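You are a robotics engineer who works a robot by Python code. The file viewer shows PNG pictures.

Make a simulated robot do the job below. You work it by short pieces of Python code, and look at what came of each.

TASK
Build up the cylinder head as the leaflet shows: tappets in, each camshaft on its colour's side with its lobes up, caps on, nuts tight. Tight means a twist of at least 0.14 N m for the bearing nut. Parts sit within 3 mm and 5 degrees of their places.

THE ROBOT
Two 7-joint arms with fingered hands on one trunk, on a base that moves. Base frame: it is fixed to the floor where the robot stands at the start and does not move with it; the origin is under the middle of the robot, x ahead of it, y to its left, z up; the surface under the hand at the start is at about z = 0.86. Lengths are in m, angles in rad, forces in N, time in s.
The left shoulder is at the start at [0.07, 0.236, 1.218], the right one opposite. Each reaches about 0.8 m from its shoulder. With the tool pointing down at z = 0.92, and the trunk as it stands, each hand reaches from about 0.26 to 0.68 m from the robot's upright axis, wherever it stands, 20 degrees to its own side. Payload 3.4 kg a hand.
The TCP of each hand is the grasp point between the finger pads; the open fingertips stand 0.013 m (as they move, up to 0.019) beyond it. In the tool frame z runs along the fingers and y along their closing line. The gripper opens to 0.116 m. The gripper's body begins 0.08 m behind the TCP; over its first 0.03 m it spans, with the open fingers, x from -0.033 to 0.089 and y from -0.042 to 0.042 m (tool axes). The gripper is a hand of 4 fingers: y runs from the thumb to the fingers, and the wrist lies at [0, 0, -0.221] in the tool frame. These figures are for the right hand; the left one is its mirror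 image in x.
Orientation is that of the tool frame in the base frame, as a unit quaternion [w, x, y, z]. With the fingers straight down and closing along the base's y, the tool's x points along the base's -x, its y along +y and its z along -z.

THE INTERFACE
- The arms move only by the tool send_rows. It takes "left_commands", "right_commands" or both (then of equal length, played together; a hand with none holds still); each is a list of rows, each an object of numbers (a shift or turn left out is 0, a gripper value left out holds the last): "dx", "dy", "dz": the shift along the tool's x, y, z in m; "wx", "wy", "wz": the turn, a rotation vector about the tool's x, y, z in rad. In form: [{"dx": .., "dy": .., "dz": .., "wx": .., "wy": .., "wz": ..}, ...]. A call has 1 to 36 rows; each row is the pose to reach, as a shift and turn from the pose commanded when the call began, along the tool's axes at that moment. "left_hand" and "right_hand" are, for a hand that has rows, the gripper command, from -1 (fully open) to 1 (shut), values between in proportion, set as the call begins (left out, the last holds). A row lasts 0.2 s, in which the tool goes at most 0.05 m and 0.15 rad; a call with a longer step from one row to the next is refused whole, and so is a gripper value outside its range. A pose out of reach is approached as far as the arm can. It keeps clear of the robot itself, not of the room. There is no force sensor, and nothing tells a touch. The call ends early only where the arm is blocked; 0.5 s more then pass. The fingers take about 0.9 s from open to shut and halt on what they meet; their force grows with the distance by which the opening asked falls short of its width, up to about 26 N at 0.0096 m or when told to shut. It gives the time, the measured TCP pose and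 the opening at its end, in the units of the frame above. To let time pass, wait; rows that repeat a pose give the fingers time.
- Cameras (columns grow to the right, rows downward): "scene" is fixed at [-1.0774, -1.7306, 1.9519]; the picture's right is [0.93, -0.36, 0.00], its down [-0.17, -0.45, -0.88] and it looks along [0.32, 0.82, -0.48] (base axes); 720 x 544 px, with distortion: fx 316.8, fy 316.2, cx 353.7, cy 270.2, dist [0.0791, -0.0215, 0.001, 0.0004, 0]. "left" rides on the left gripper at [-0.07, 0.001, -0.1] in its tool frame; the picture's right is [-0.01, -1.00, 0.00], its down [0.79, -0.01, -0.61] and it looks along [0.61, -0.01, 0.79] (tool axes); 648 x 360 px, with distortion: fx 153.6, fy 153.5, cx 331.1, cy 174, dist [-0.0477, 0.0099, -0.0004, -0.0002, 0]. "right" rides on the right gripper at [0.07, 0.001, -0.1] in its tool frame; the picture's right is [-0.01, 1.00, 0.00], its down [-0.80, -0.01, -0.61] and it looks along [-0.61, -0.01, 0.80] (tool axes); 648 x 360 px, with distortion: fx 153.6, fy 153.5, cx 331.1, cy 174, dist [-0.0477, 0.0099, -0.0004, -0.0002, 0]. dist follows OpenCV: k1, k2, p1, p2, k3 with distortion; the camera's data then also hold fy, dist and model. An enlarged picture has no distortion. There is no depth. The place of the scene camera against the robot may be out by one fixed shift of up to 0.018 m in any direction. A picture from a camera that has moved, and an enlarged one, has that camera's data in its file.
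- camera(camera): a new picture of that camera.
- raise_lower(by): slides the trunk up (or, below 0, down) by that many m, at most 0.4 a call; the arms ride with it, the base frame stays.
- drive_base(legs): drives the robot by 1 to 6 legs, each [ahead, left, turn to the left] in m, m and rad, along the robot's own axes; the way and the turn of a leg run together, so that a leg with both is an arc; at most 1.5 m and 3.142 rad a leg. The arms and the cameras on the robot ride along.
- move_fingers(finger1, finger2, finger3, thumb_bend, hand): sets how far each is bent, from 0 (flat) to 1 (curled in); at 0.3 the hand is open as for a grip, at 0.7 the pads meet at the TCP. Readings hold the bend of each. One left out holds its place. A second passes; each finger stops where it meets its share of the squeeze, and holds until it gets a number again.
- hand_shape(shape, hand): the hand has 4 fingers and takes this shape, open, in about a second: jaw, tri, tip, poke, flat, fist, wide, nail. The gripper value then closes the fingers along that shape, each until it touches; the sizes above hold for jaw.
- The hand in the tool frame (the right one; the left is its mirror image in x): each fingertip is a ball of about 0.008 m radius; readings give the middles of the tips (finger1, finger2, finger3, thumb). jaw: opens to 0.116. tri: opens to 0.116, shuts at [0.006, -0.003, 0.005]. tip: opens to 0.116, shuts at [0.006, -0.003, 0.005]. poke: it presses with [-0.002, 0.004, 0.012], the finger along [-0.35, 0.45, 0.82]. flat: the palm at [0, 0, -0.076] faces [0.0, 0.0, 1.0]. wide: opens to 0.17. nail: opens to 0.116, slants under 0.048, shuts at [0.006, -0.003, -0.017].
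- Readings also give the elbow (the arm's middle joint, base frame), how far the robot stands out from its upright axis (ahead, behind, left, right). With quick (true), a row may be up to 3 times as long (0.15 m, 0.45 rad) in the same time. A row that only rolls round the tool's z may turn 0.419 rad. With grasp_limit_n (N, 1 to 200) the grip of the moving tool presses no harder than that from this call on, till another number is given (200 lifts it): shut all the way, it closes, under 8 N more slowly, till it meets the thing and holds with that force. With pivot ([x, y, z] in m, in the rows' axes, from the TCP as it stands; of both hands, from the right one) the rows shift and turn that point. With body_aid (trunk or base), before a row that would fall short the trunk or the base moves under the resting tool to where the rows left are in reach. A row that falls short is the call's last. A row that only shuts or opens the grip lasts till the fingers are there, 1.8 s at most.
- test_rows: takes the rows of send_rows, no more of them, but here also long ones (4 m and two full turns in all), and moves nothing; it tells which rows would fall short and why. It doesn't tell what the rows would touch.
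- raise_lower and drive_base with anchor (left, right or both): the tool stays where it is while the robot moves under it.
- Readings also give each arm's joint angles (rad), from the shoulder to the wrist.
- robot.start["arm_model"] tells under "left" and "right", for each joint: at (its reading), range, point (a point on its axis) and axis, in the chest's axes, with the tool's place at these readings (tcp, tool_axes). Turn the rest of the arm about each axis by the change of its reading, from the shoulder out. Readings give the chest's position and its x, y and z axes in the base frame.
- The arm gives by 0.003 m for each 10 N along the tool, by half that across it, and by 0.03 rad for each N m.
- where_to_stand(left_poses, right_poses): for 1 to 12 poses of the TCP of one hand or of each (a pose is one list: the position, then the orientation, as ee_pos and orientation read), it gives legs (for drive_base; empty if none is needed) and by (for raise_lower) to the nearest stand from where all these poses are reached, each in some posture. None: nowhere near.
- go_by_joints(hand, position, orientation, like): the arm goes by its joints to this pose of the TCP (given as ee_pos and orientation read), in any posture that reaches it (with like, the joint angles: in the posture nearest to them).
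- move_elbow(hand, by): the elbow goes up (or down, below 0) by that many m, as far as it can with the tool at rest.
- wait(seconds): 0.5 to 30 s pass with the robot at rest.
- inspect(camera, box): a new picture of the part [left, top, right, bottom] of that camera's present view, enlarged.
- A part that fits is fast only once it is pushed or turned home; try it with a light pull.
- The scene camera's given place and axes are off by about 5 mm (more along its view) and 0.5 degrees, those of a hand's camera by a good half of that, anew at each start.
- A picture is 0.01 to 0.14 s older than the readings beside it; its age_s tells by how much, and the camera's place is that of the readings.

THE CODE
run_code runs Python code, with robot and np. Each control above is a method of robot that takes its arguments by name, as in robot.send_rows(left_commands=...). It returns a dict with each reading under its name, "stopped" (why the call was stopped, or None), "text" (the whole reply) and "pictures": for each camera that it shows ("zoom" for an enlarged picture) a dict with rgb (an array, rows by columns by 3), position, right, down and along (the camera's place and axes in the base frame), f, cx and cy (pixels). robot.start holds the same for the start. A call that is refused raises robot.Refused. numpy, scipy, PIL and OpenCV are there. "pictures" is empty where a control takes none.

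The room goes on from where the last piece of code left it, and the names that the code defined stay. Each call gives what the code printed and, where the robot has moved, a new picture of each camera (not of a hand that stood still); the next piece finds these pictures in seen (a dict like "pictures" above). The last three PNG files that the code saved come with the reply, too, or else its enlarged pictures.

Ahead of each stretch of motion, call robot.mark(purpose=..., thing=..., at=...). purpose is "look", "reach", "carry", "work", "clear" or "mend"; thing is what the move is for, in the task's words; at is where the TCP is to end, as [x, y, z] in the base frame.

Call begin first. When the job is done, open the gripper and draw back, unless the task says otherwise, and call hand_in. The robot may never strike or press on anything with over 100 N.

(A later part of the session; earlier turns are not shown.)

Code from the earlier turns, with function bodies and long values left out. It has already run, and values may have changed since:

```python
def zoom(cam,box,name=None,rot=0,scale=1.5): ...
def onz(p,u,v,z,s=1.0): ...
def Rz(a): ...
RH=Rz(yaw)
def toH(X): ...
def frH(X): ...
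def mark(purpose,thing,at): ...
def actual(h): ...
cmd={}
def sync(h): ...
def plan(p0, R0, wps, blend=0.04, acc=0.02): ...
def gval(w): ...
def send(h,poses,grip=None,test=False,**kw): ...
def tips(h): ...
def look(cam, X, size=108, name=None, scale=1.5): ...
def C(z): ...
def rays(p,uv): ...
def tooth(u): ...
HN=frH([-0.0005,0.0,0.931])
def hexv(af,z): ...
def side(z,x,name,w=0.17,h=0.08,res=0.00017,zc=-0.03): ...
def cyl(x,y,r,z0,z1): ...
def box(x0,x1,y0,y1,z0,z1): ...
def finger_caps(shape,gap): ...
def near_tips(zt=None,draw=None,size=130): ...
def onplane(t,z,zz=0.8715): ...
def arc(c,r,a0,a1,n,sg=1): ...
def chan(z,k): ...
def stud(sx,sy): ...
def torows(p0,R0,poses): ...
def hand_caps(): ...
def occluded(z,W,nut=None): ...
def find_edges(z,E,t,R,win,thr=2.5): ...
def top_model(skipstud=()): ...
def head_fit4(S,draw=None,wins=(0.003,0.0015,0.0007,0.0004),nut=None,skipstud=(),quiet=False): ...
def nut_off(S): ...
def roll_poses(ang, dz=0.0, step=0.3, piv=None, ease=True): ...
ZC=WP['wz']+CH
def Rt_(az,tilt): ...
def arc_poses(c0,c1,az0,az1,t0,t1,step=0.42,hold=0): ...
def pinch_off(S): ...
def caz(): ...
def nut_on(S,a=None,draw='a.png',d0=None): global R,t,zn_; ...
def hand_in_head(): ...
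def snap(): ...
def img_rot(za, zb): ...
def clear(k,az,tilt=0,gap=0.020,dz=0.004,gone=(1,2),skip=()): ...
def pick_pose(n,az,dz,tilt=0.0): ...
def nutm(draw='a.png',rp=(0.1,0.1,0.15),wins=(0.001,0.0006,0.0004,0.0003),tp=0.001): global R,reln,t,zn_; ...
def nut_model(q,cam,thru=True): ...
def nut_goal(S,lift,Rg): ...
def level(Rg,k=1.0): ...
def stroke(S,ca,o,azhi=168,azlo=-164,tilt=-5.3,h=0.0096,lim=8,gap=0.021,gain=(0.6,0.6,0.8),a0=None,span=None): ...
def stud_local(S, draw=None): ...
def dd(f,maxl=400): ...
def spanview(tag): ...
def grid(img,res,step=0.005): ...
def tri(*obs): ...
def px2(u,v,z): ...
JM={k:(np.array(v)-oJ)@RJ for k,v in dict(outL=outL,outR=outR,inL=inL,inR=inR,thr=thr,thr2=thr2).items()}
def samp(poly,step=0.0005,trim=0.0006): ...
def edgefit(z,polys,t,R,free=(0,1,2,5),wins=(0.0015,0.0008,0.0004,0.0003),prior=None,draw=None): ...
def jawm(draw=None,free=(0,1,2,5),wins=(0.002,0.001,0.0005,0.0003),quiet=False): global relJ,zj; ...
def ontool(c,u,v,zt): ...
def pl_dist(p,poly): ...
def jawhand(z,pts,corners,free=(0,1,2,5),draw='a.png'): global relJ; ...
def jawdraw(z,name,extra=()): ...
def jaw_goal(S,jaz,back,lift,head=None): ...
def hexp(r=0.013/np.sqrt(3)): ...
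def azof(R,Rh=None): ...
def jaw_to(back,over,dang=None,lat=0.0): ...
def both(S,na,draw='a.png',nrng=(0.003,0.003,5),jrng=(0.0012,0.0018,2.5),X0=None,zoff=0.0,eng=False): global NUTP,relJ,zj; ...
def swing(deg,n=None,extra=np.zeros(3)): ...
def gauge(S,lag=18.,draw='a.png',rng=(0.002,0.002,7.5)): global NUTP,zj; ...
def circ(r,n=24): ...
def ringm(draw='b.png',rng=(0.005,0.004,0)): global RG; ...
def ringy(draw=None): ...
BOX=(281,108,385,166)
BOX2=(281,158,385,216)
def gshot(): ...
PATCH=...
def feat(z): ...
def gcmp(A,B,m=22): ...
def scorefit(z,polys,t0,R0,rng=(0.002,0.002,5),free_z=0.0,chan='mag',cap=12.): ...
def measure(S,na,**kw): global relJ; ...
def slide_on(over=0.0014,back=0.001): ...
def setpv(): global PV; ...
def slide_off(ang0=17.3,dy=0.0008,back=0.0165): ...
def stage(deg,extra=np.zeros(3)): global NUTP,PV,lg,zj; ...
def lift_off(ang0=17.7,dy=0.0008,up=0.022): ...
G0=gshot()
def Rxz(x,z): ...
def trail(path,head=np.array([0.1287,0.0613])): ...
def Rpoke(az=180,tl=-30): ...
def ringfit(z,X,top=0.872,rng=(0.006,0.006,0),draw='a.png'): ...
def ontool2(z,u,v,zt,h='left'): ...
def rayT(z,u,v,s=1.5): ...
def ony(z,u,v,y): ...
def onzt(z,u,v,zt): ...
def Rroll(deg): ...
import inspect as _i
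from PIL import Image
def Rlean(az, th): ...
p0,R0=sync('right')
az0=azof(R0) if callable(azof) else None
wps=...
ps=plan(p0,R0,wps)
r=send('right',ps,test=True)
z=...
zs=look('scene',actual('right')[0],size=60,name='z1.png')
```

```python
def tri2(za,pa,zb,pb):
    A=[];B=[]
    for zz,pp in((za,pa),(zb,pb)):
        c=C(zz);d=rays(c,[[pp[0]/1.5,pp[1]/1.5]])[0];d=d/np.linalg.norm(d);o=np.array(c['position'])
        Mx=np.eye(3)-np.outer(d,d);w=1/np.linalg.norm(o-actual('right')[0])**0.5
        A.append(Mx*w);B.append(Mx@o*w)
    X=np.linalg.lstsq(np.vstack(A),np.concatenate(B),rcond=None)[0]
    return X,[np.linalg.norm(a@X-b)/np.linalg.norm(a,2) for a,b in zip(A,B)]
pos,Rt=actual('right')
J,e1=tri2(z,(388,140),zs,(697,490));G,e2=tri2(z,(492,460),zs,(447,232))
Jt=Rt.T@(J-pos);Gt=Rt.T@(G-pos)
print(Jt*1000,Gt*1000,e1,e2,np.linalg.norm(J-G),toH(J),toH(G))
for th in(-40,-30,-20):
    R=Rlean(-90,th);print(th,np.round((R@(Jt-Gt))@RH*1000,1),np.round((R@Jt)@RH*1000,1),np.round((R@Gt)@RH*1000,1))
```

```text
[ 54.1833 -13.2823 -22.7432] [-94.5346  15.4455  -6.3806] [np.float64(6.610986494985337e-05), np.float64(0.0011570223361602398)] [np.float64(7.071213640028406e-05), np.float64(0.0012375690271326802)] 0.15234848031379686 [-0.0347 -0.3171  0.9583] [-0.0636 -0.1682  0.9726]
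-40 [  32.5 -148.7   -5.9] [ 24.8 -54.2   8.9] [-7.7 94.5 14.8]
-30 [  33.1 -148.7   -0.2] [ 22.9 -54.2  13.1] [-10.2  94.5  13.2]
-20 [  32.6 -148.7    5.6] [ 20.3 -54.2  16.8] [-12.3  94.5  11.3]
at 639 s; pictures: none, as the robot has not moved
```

```python
pg=frH([-0.062,-0.259,0.8845]);Rg=Rlean(-102,-31)
mark('mend','spanner',pg)
wps=[(frH([-0.062,-0.259,0.915]),Rlean(-100,-36),0.02,0.09),(pg,Rg,0.012,0.06)]
ps=plan(*cmd['right'],wps,blend=0.015)
r=send('right',ps,test=True)
if 'every row' in r['text']:
    send('right',ps)
    z=zoom('right',[252,50,432,270],'z0.png');z['cam']='right'
    zs=look('scene',actual('right')[0],size=60,name='z1.png')
    tips('right')
```

```text
9 every row is in reach
right fingertips at the last pose, as now bent (base frame): [[0.344, -0.479, 0.885], [0.357, -0.441, 0.886], [0.365, -0.447, 0.886], [0.347, -0.48, 0.881]]
right t 641.5 H [-0.0618 -0.2608  0.8848] err mm [ 0.2 -1.8  0.3] mrad [ 0.1 -1.   0.4] open 0.0008 q [1.789, 1.513, -2.204, 1.866, -1.253, 1.511, 0.85]
[[ 18.9   1.5   1.1]
 [-19.3  10.    4.8]
 [-18.3   1.5  -0.6]
 [ 18.9  -4.2   3.3]] [0.74, 0.68, 0.75, 0.74] 0.0008
at 642 s; pictures: scene, right, z0.png, z1.png
```

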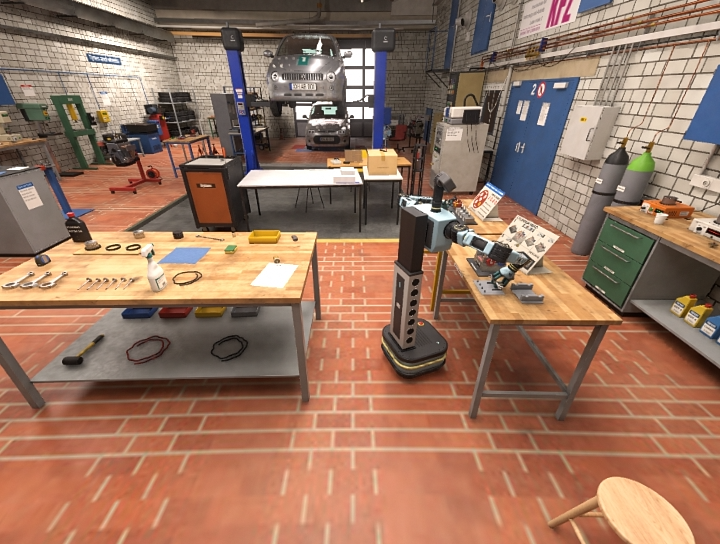

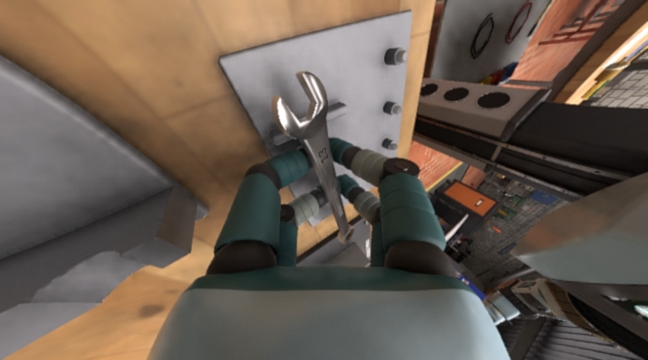

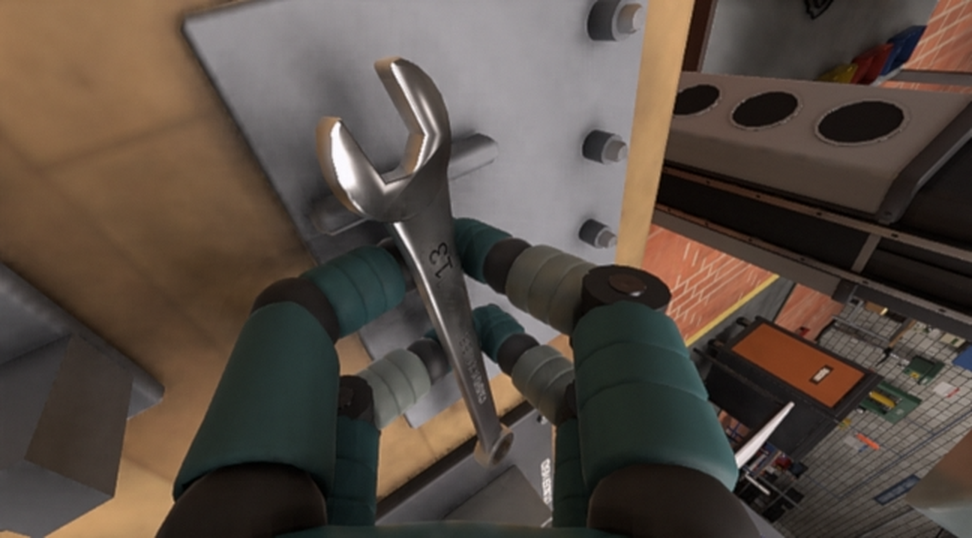

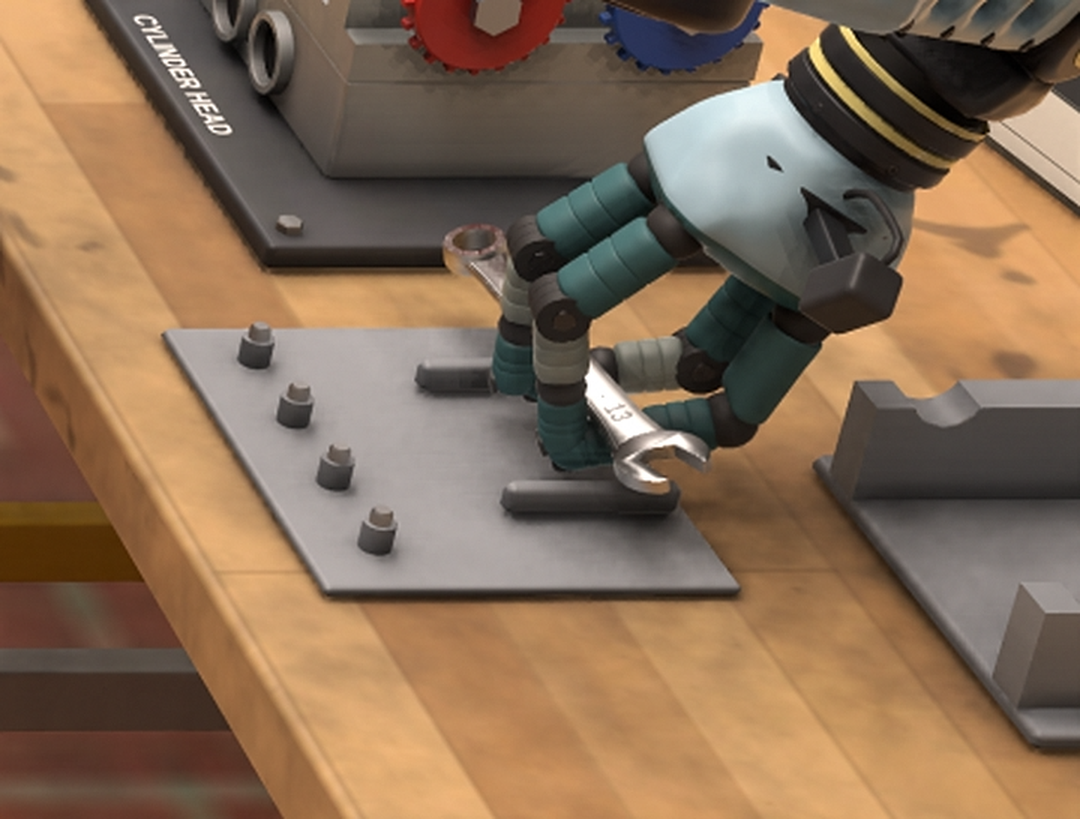

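```python
def pose_rel(th,w,az,xy):
    R=Rlean(az,th);tip=np.array([0,-(w/2+0.008),0.005]);d=R@tip
    p=frH([xy[0],xy[1],0]);p[2]=0.8742-d[2]
    return p,R
mark('mend','spanner',frH([-0.066,-0.259,0.879]))
ps=[pose_rel(th,0.016,-102+ (th+31)*0.2,(-0.064-(th+31)*0.00006,-0.259)) for th in (-31,-30,-27,-23,-19,-15,-11,-8,-5,-3,-2)]
print([round(p[2],4) for p,R in ps])
send('right',ps,grip=gval(0.016))
z=zoom('right',[252,50,432,270],'z0.png');z['cam']='right'
zs=look('scene',actual('right')[0],size=60,name='z1.png')
tips('right')
```

```text
[np.float64(0.8867), np.float64(0.8865), np.float64(0.8859), np.float64(0.8851), np.float64(0.8841), np.float64(0.8832), np.float64(0.8822), np.float64(0.8814), np.float64(0.8806), np.float64(0.88), np.float64(0.8798)]
right t 644.2 H [-0.065  -0.261   0.8801] err mm [ 0.8 -2.   0.4] mrad [-3.  -4.6 -0.3] open 0.0162 q [1.756, 1.829, -2.129, 2.347, -1.852, 1.354, 1.04]
[[ 19.7  15.9   4. ]
 [-18.8  16.7   4.5]
 [-19.3 -15.8   5. ]
 [ 18.6 -16.1   5.2]] [0.65, 0.65, 0.64, 0.64] 0.0162
at 644 s; pictures: scene, right, z0.png, z1.png
```

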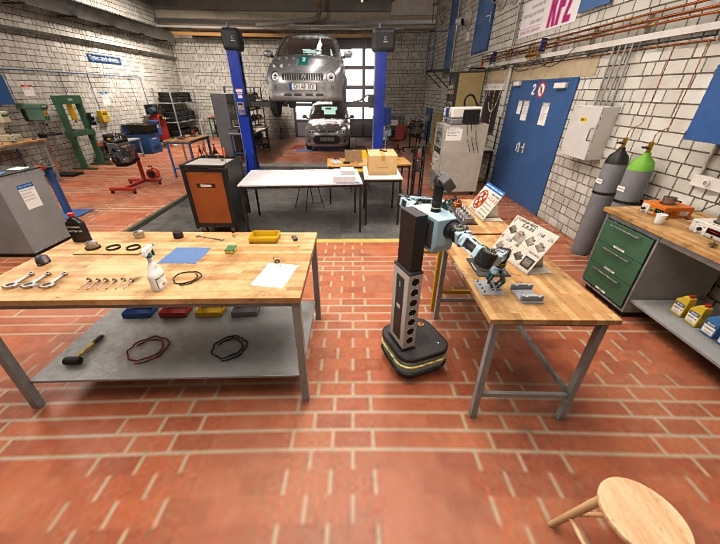

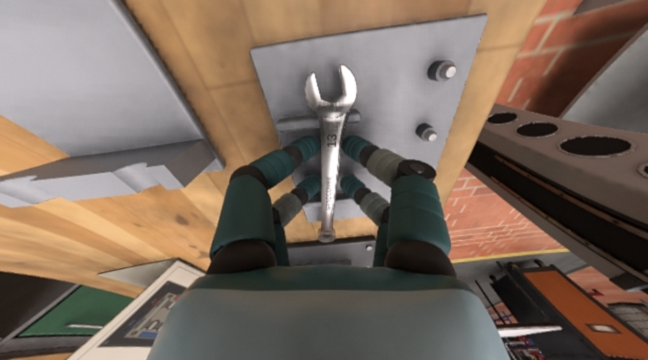

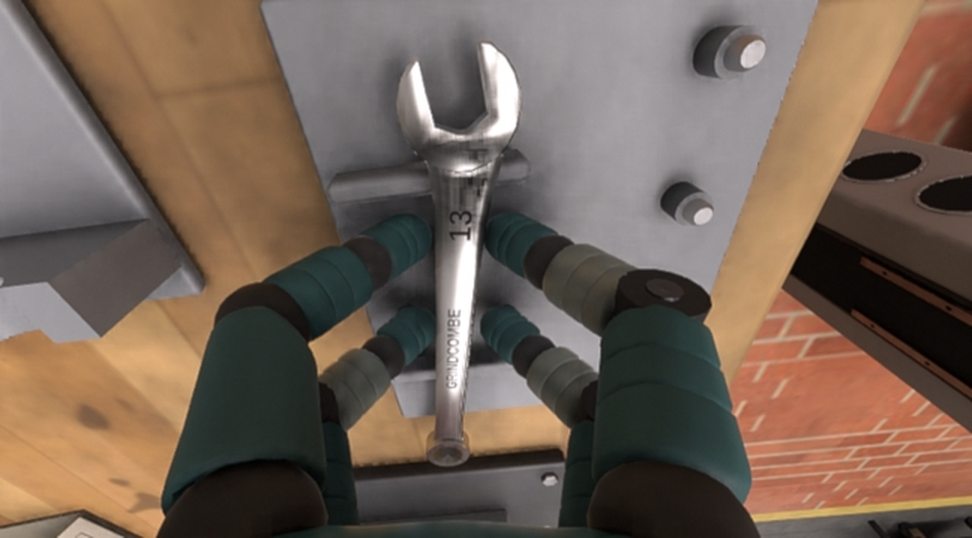

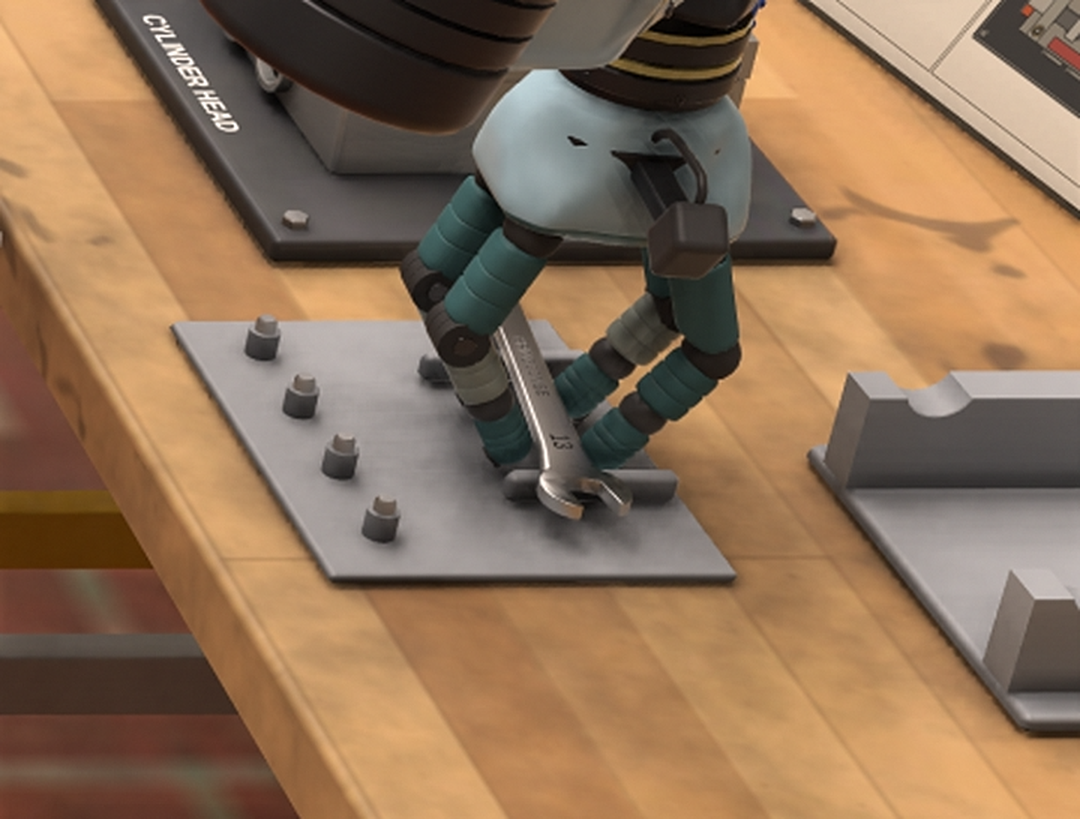

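```python
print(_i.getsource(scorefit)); print(PATCH,BOX,BOX2)
print([ (k,np.round(np.array(stud(*k))*1000,1)) for k in [(-1,1),(1,1),(-1,-1),(1,-1)]], toH(HN))
pos,Rt=actual('right')
z=zoom('right',[252,50,432,270],'z0.png');z['cam']='right'
for nm,uv in dict(jaw=(456,95),n13=(461,225),ring=(448,452),gr=(455,350)).items():
    X=onz(C(z),[[uv[0]/1.5,uv[1]/1.5]],0.8805)[0]; print(nm,toH(X),np.round(Rt.T@(X-pos)*1000,1))
zj=look('right',pos+Rt@[0.058,0,0.001],130,name='z1.png')
```

```text
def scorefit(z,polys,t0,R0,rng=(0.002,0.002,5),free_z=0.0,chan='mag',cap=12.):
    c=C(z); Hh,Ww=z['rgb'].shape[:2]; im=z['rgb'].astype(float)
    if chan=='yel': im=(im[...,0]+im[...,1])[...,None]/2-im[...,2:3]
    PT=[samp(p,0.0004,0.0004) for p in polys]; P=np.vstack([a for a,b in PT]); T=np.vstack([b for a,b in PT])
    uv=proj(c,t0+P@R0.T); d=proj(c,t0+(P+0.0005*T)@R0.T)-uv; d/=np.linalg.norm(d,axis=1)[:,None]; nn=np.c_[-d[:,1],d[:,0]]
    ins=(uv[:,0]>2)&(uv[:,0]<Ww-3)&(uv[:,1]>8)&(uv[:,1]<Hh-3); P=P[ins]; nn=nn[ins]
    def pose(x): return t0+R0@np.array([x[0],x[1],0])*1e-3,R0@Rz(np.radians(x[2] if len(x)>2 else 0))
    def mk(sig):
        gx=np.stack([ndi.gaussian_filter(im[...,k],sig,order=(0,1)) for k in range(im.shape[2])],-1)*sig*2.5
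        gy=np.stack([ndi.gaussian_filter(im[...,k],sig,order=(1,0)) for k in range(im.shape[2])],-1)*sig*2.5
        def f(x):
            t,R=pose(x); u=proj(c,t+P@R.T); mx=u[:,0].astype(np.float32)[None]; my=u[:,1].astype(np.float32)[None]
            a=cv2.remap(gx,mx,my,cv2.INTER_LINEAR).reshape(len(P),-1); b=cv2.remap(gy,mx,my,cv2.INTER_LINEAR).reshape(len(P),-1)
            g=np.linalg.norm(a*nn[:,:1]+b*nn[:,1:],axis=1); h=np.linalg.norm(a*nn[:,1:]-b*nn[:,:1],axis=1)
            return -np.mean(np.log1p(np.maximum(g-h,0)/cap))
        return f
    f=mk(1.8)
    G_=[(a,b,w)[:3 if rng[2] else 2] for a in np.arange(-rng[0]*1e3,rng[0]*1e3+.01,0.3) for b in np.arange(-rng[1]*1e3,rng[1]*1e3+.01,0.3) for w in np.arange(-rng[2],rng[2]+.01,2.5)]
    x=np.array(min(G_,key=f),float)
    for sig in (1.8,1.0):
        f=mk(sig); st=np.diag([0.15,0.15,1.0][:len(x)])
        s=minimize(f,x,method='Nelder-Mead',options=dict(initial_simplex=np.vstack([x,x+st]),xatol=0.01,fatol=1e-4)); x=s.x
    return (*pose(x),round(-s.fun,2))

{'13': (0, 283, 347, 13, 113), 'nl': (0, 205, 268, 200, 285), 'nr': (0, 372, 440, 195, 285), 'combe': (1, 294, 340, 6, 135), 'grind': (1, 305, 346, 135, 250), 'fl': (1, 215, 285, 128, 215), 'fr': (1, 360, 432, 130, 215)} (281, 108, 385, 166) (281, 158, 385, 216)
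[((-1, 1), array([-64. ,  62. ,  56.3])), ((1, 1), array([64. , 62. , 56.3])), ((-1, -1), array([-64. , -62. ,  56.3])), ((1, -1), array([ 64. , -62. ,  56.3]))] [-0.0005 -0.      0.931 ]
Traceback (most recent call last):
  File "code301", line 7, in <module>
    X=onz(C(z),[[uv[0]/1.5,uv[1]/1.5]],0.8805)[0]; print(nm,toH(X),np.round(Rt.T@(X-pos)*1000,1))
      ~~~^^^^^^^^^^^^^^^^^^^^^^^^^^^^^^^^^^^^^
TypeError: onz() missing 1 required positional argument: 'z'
at 644 s; pictures: z0.png
```

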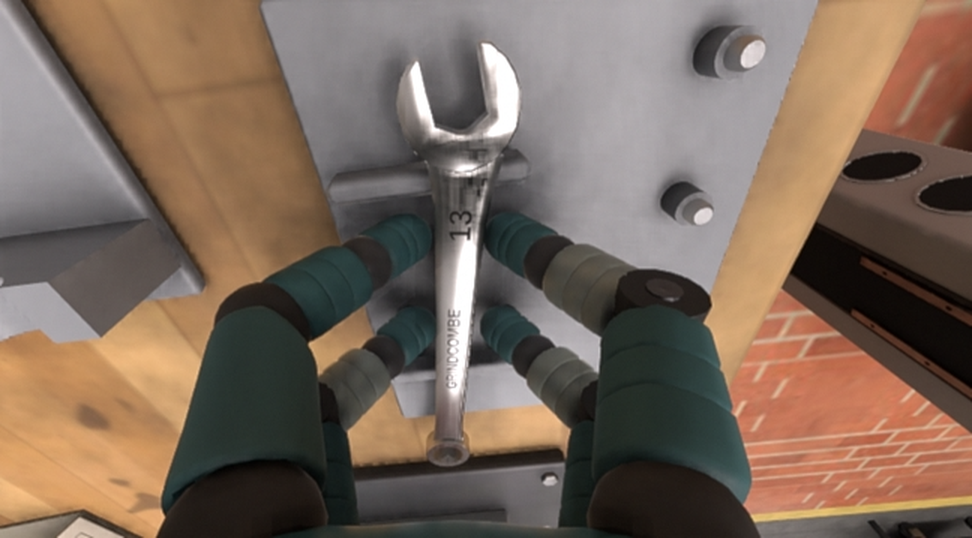

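```python
zs=look('scene',actual('right')[0],size=60,name='z1.png')
for nm,uv in dict(jaw=(456,95),n13=(461,225),ring=(448,452),gr=(455,350)).items():
    for zt in(-0.004,-0.001,0.002):
        print(nm,np.round(ontool2(z,*uv,zt,'right')*1000,1),end=' ')
    print()
for nm,a,b in [('13',(461,225),(562,441)),('prongL',(416,62),(629,497)),('prongR',(486,43),(580,505))]:
    X,e=tri2(z,a,zs,b); print(nm,toH(X),np.round(Rt.T@(X-pos)*1000,1),np.round(np.array(e)*1000,2))
zj=look('right',pos+Rt@[0.058,0,0.001],130,name='z2.png')
```

```text
jaw [59.5  0.4 -4. ] jaw [59.1  0.3 -1. ] jaw [58.7  0.3  2. ] 
n13 [27.1  1.3 -4. ] n13 [25.7  1.3 -1. ] n13 [24.3  1.3  2. ] 
ring [-91.1  -5.8  -4. ] ring [-96.1  -6.1  -1. ] ring [-101.2   -6.3    2. ] 
gr [-22.6  -1.3  -4. ] gr [-25.5  -1.3  -1. ] gr [-28.4  -1.4   2. ] 
13 [-0.069  -0.2875  0.8837] [26.8  1.3 -3.4] [0.03 0.47]
prongL [-0.0637 -0.3276  0.8864] [66.1 -8.2 -6.4] [0.1  1.81]
prongR [-0.0793 -0.329   0.884 ] [69.2  7.  -3.5] [0.04 0.71]
at 644 s; pictures: z1.png, z2.png
```

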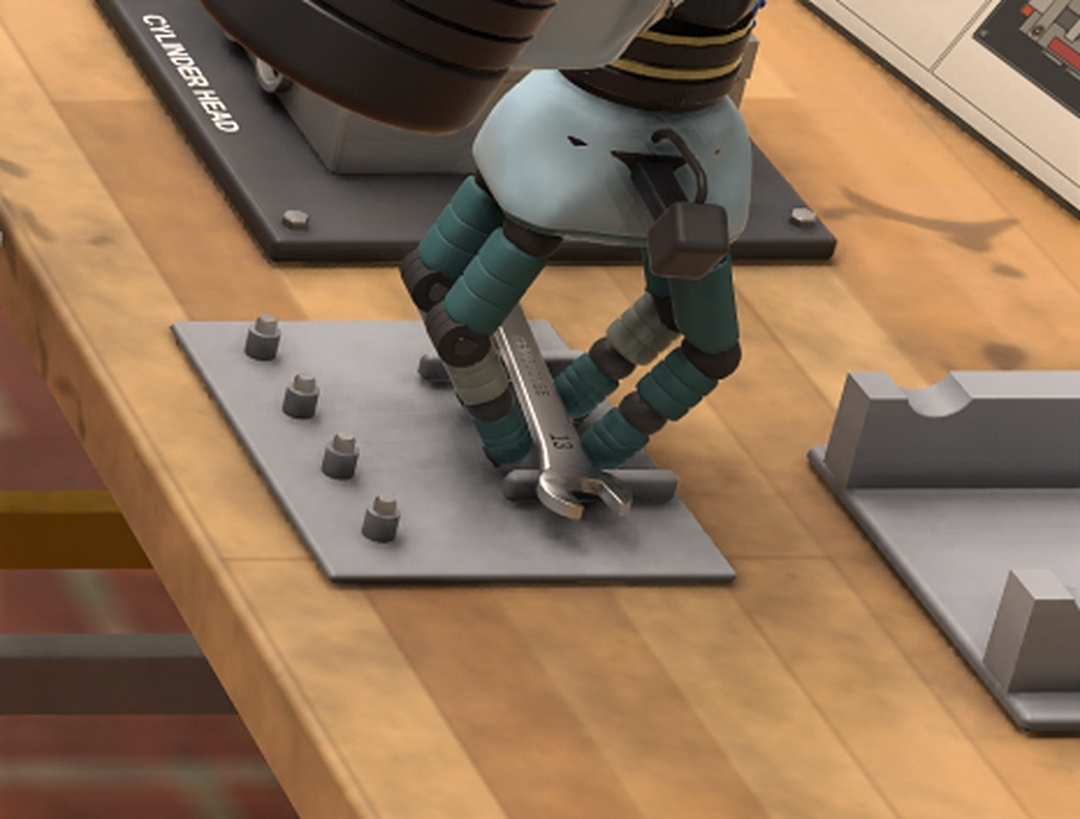

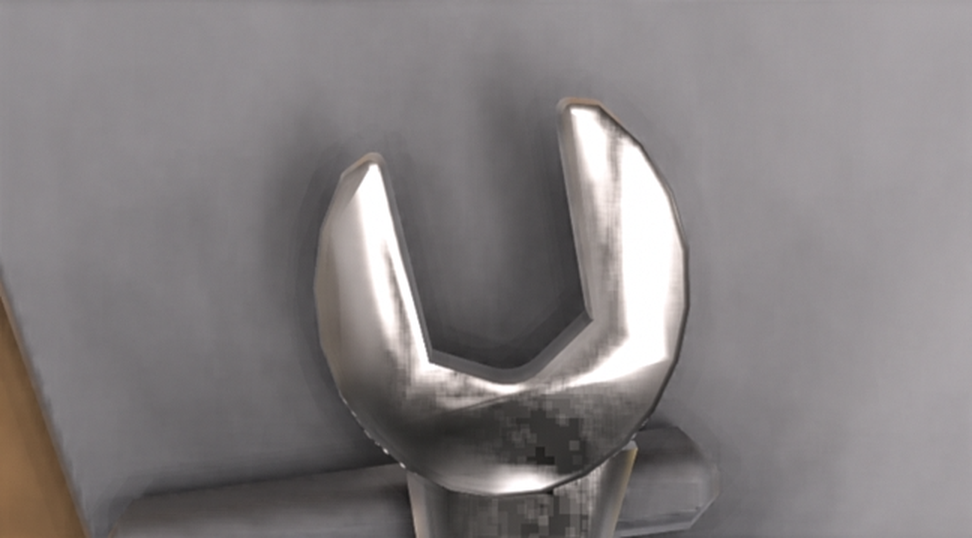

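```python
pos,Rt=actual('right');p0,R0=cmd['right']
tg=pos+Rt@[-0.008,-0.0004,0]; tg[2]=0.8825
pg=p0+(tg-pos); Rg=Rt_(-99.4,0)
mark('reach','spanner',tg)
send('right',plan(p0,R0,[(pg,Rg,0.005,0.03)]),grip=gval(0.023))
z=zoom('right',[252,50,432,270],'z0.png');z['cam']='right'
zs=look('scene',actual('right')[0],size=60,name='z1.png')
tips('right')
```

```text
right t 645.2 H [-0.0644 -0.2525  0.8823] err mm [ 0.1 -1.4  0.2] mrad [-0.5 -1.3 -2.3] open 0.0224 q [1.754, 1.822, -2.129, 2.381, -1.887, 1.344, 1.143]
[[ 19.   19.1   4.8]
 [-18.9  19.    4.4]
 [-19.1 -18.4   4.9]
 [ 18.6 -19.9   4.9]] [0.62, 0.62, 0.62, 0.62] 0.0224
at 645 s; pictures: scene, right, z0.png, z1.png
```

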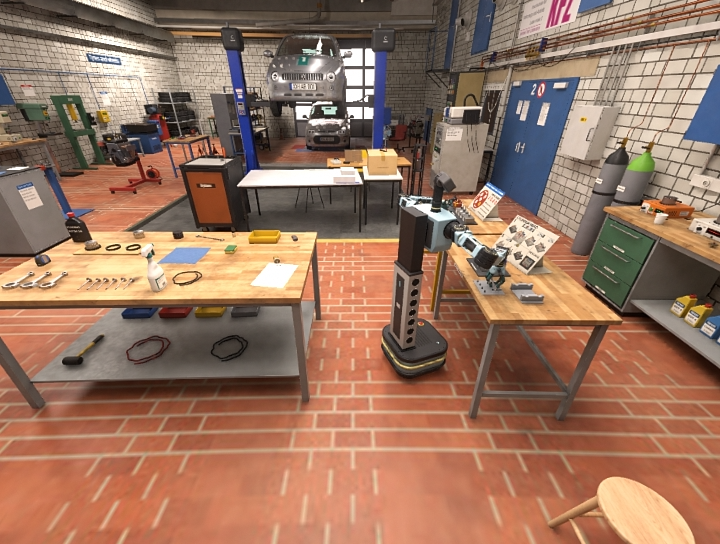

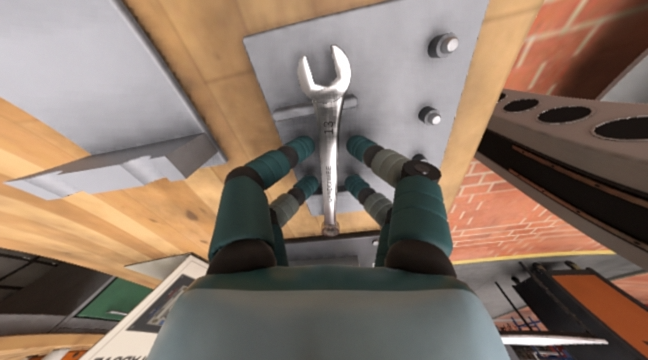

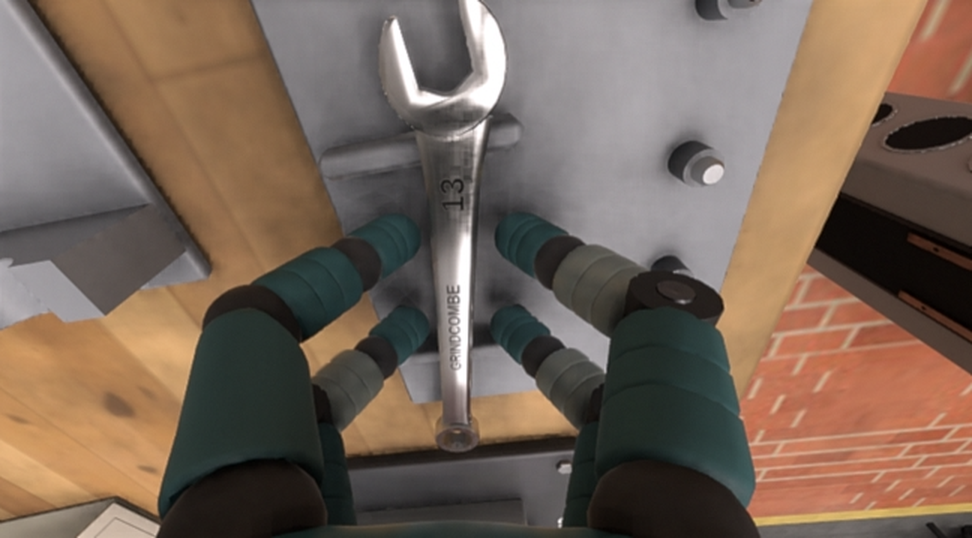

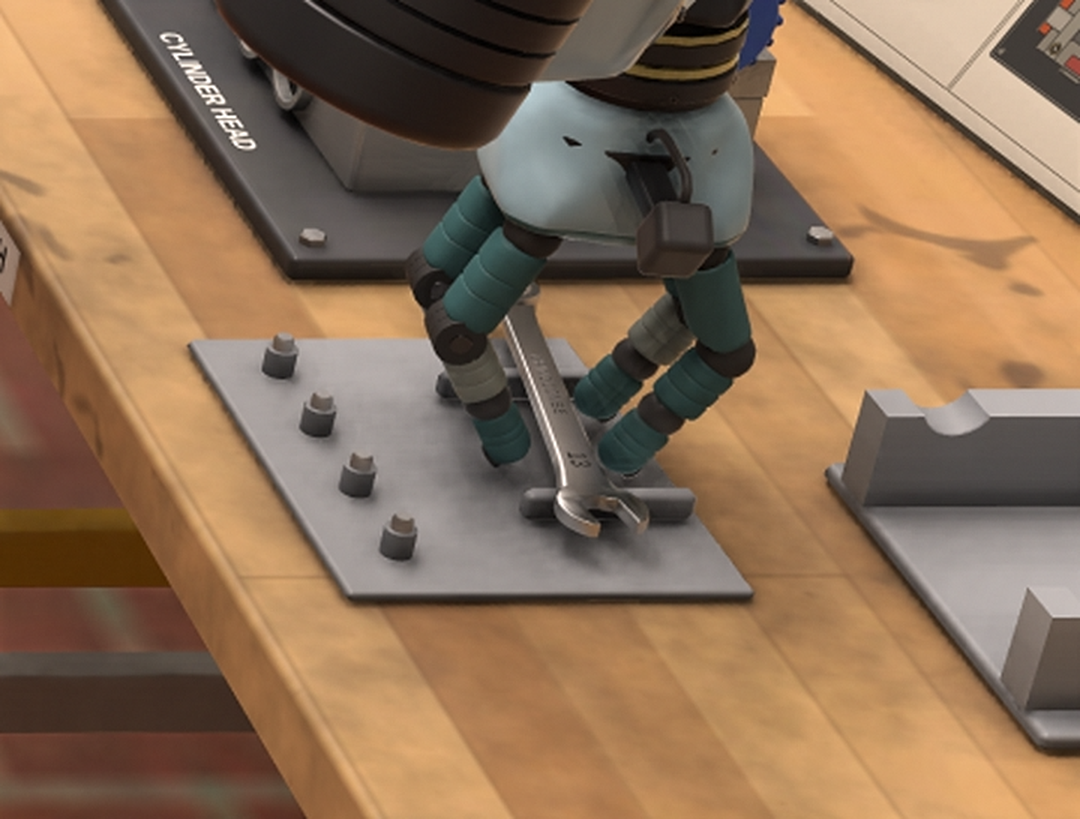

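```python
g=gshot(); go_=G0
im=np.vstack([np.hstack([go_[0]['rgb'][:,200:450],g[0]['rgb'][:,200:450]]),np.hstack([go_[1]['rgb'][:,200:450],g[1]['rgb'][:,200:450]])])
Image.fromarray(im).resize((1000,int(im.shape[0]*2)),Image.LANCZOS).save('a.png')
```

```text
at 645 s; pictures: a.png
```

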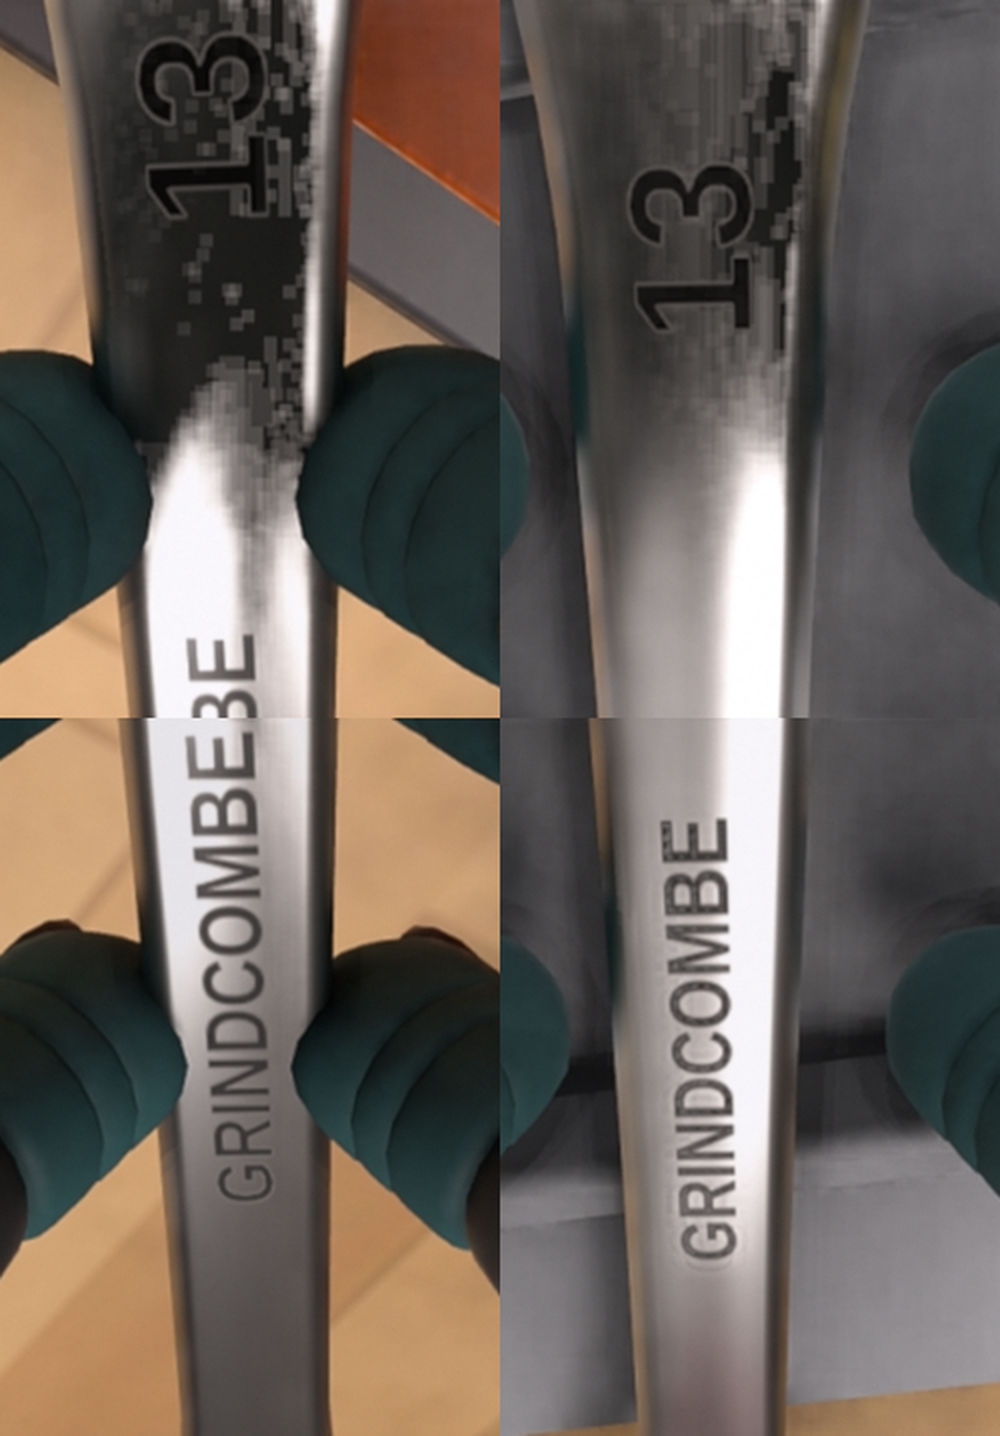

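```python
def pt(i,u,v,zt): return ontool2(g[i],u*1.5,v*1.5,zt,'right')
Lold=np.linalg.norm(pt(0,305,18,0.0017)-pt(1,322,242,0.0017))
print('old',pt(0,305,18,0.0017)*1000,pt(1,322,242,0.0017)*1000,Lold)
for zt in(0.0,0.001,0.002,0.003):
    print(zt,pt(0,298,82.5,zt)*1000,np.linalg.norm(pt(0,298,82.5,zt)-pt(1,305,271.5,zt)))
```

```text
old [45.0012  0.0872  1.7   ] [-33.3292   1.4839   1.7   ] 0.07834277445549784
0.0 [38.9233 -0.745   0.    ] 0.07693978028079888
0.001 [38.5977 -0.7612  1.    ] 0.07770954075489084
0.002 [38.272  -0.7774  2.    ] 0.07847930122898279
0.003 [37.9463 -0.7936  3.    ] 0.07924906170307475
at 645 s; pictures: none, as the robot has not moved
```

```python
p0,R0=cmd['right']
mark('reach','spanner',p0)
send('right',[(p0,R0)]*2,grip=gval(0.0052),grasp_limit_n=200)
tips('right')
g1=gshot()
im=np.vstack([np.hstack([G0[0]['rgb'][:,200:450],g1[0]['rgb'][:,200:450]]),np.hstack([G0[1]['rgb'][:,200:450],g1[1]['rgb'][:,200:450]])])
Image.fromarray(im).resize((750,int(im.shape[0]*1.5)),Image.LANCZOS).save('a.png')
z=zoom('right',[252,40,432,260],'z0.png');z['cam']='right'
```

```text
right t 646.6 H [-0.0645 -0.2528  0.8818] err mm [-0.  -1.7 -0.3] mrad [-0.5 -1.1 -2.8] open 0.0125 q [1.752, 1.824, -2.129, 2.381, -1.887, 1.342, 1.141]
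[[ 18.2  13.1   4.2]
 [-19.5  11.7   3.5]
 [-18.7 -11.2   4.7]
 [ 18.8 -11.9   2.2]] [0.67, 0.67, 0.68, 0.66] 0.0125
at 647 s; pictures: scene, right, a.png, z0.png
```

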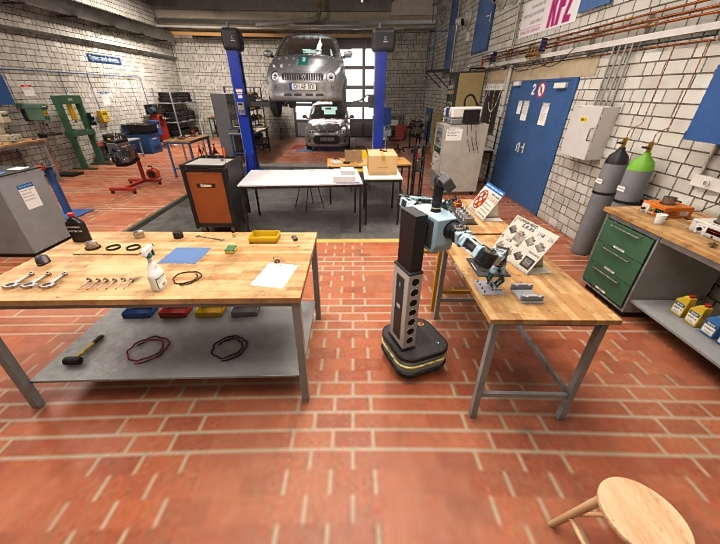

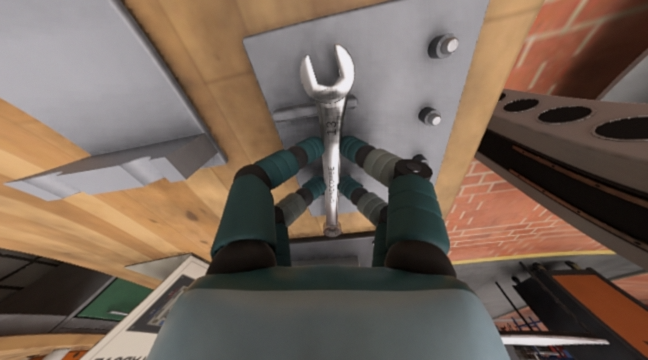

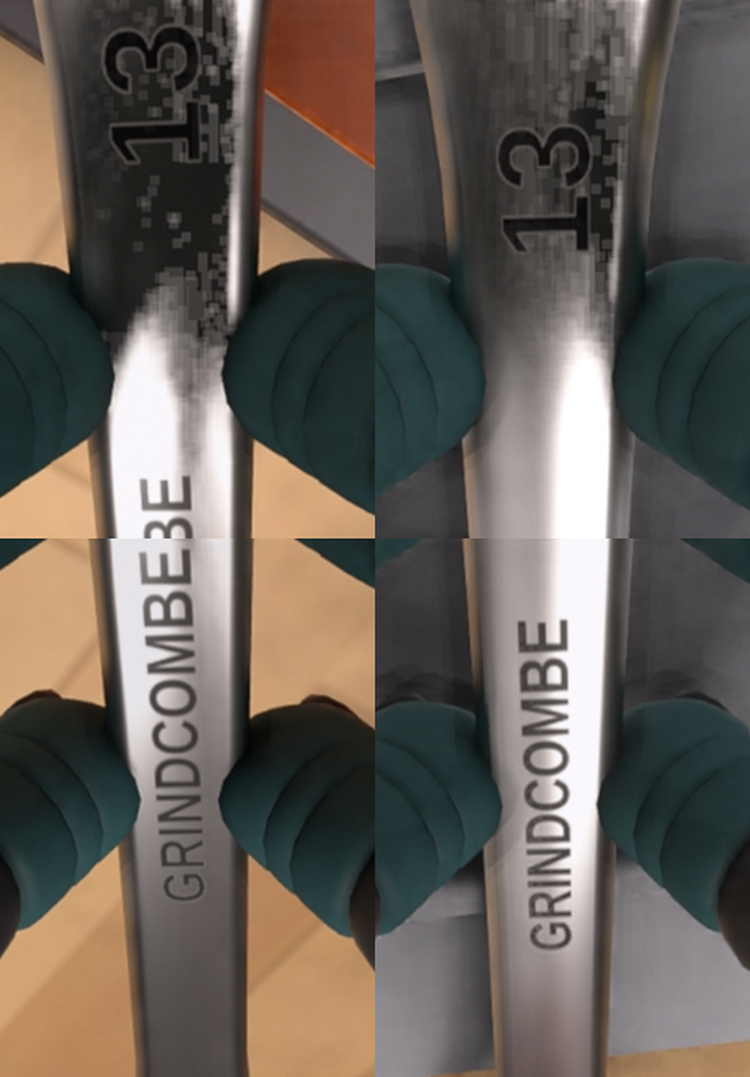

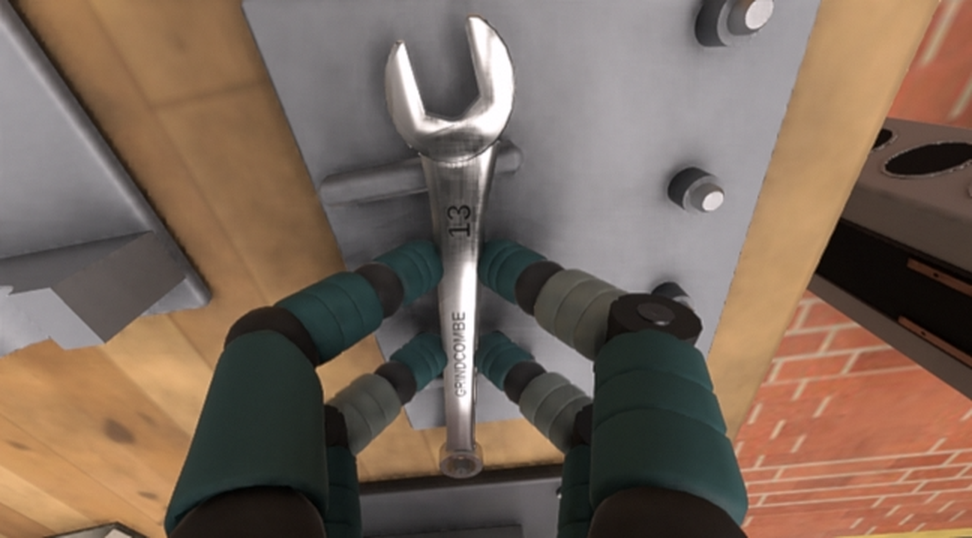

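```python
pos,Rt=actual('right')
relJ=(np.array([0.066,-0.0005,0.0044]),np.diag([1.,-1,-1])@Rz(np.radians(14.5)))
zj=look('right',pos+Rt@[0.070,0,0.003],130)
t,R,q=scorefit(zj,list(JM.values()),pos+Rt@relJ[0],Rt@relJ[1],(0.003,0.003,2.5))
relJ=(Rt.T@(t-pos),Rt.T@R); print(relJ[0]*1000,-np.degrees(np.arctan2(relJ[1][1,0],relJ[1][0,0])),q)
jawdraw(zj,'a.png')
S=stud(-1,1);JA=-28.5
pg,Rg=jaw_goal(S,JA,0.0195,0.004); print(toH(pg),azof(Rg))
p0,R0=cmd['right']
wps=[(p0+[0,0,0.03],R0,0.012),(frH([-0.10,-0.21,1.02]),Rt_(-88,0),0.04),(frH([-0.135,0.02,1.035]),Rt_(-58,0),0.045),(pg+[0,0,0.035],Rg,0.035),(pg,Rg,0.012)]
ps=plan(p0,R0,wps,blend=0.03)
r=send('right',ps,test=True)
# reach of the swing
PVt=HN+RH@np.array([S[0],S[1],ZC]); p1,R1=jaw_goal(S,JA-40,0.0,0.0014)
r=send('right',[(pg,Rg),(p1,R1)],test=True)
```

```text
[65.9134 -1.7038  4.4   ] 19.78969271810606 1.39
[-0.1268  0.1194  0.9857] -48.28969271810607
18 right hand would fall short: row 5, 6, 7, 8, 9, 10, 11 (row 5: joint 4 at its end (1 is at the shoulder); short by 0.01 m and 0.017 rad; another posture of the arm reaches the last pose; with body_aid the robot looks for a place from which the rows are in reach)
right fingertips at the last pose, as now bent (base frame): [[0.427, -0.109, 0.982], [0.414, -0.074, 0.982], [0.436, -0.066, 0.982], [0.45, -0.101, 0.983]]
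2 every row is in reach
right fingertips at the last pose, as now bent (base frame): [[0.471, -0.114, 0.979], [0.485, -0.079, 0.979], [0.507, -0.086, 0.979], [0.495, -0.122, 0.98]]
at 647 s; pictures: scene, a.png
```

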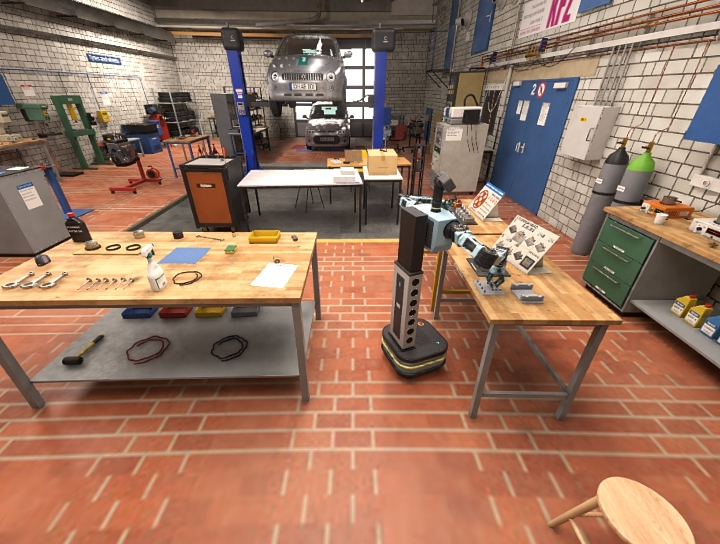

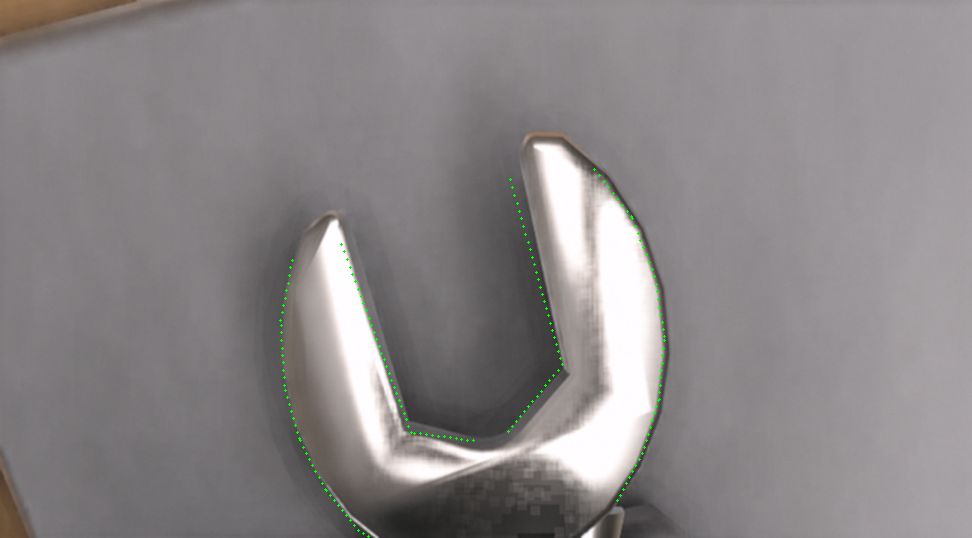

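```python
print({k:np.round(v[[0,-1]]*1000,1).tolist() for k,v in JM.items()})
relJ=(np.array([0.066,-0.0012,0.0044]),np.diag([1.,-1,-1])@Rz(np.radians(15.5)))
t,R,q=scorefit(zj,list(JM.values()),pos+Rt@relJ[0],Rt@relJ[1],(0.0015,0.0015,0))
relJ=(Rt.T@(t-pos),Rt.T@R); print(relJ[0]*1000,-np.degrees(np.arctan2(relJ[1][1,0],relJ[1][0,0])),q)
jawdraw(zj,'a.png')
```

```text
{'outL': [[-14.9, -8.1, 2.0], [6.8, -12.6, 2.0]], 'outR': [[-12.4, 11.4, 2.0], [9.9, 10.3, 2.0]], 'inL': [[-4.2, -6.8, 0.0], [8.6, -6.8, 0.0]], 'inR': [[-4.2, 6.8, 0.0], [9.5, 6.8, 0.0]], 'thr': [[-4.2, -6.8, 0.0], [-7.2, -0.6, 0.0]], 'thr2': [[-6.6, 2.0, 0.0], [-4.2, 6.8, 0.0]]}
[66.1566 -1.5407  4.4   ] 15.500000000000012 1.49
at 647 s; pictures: a.png
```

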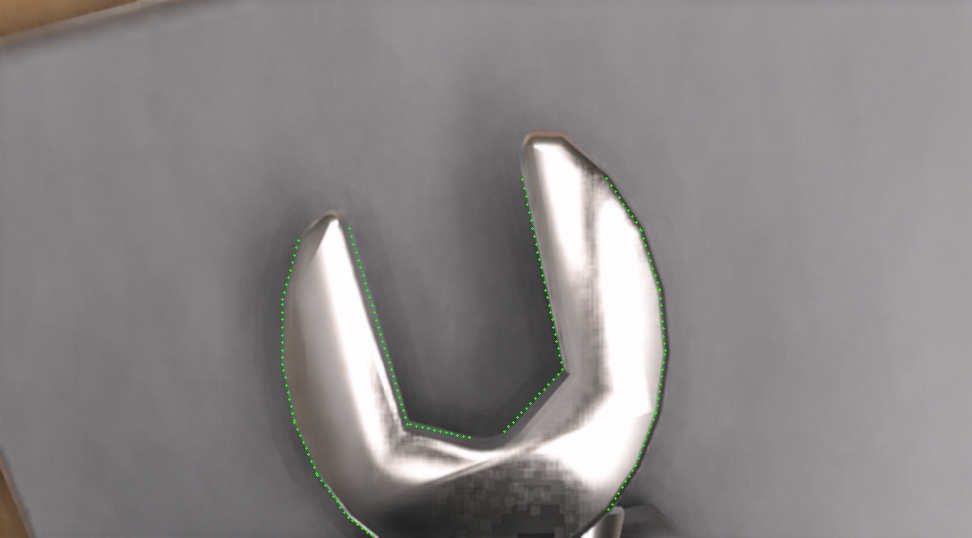

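```python
pg,Rg=jaw_goal(S,JA,0.0195,0.004); print(toH(pg),azof(Rg))
p0,R0=cmd['right']
wps=[(p0+[0,0,0.025],R0,0.012),(frH([-0.02,-0.24,1.025]),Rt_(-92,0),0.04),(frH([-0.04,0.0,1.04]),Rt_(-62,0),0.045),(pg+[0,0,0.04],Rg,0.04),(pg,Rg,0.012)]
ps=plan(p0,R0,wps,blend=0.03)
r=send('right',ps,test=True)
if 'every row' in r['text']:
    mark('carry','spanner',pg)
    send('right',ps)
    tips('right')
    pos,Rt=actual('right')
    zj=look('right',pos+Rt@[0.074,0,0.003],160,name='z0.png')
```

```text
[-0.1303  0.1162  0.9857] -44.000000000000014
19 every row is in reach
right fingertips at the last pose, as now bent (base frame): [[0.424, -0.112, 0.982], [0.409, -0.077, 0.982], [0.43, -0.067, 0.982], [0.447, -0.101, 0.983]]
right t 650.9 H [-0.1293  0.1148  0.9848] err mm [ 1.  -1.3 -0.8] mrad [-4.  -5.7 -6.2] open 0.0121 q [1.796, 0.321, -1.754, 1.943, -1.415, 1.396, 1.162]
[[ 18.6  11.7   4.2]
 [-19.5  11.7   3.5]
 [-18.7 -11.2   4.7]
 [ 18.3 -11.6   4.1]] [0.67, 0.68, 0.68, 0.66] 0.0121
at 651 s; pictures: scene, right, z0.png
```

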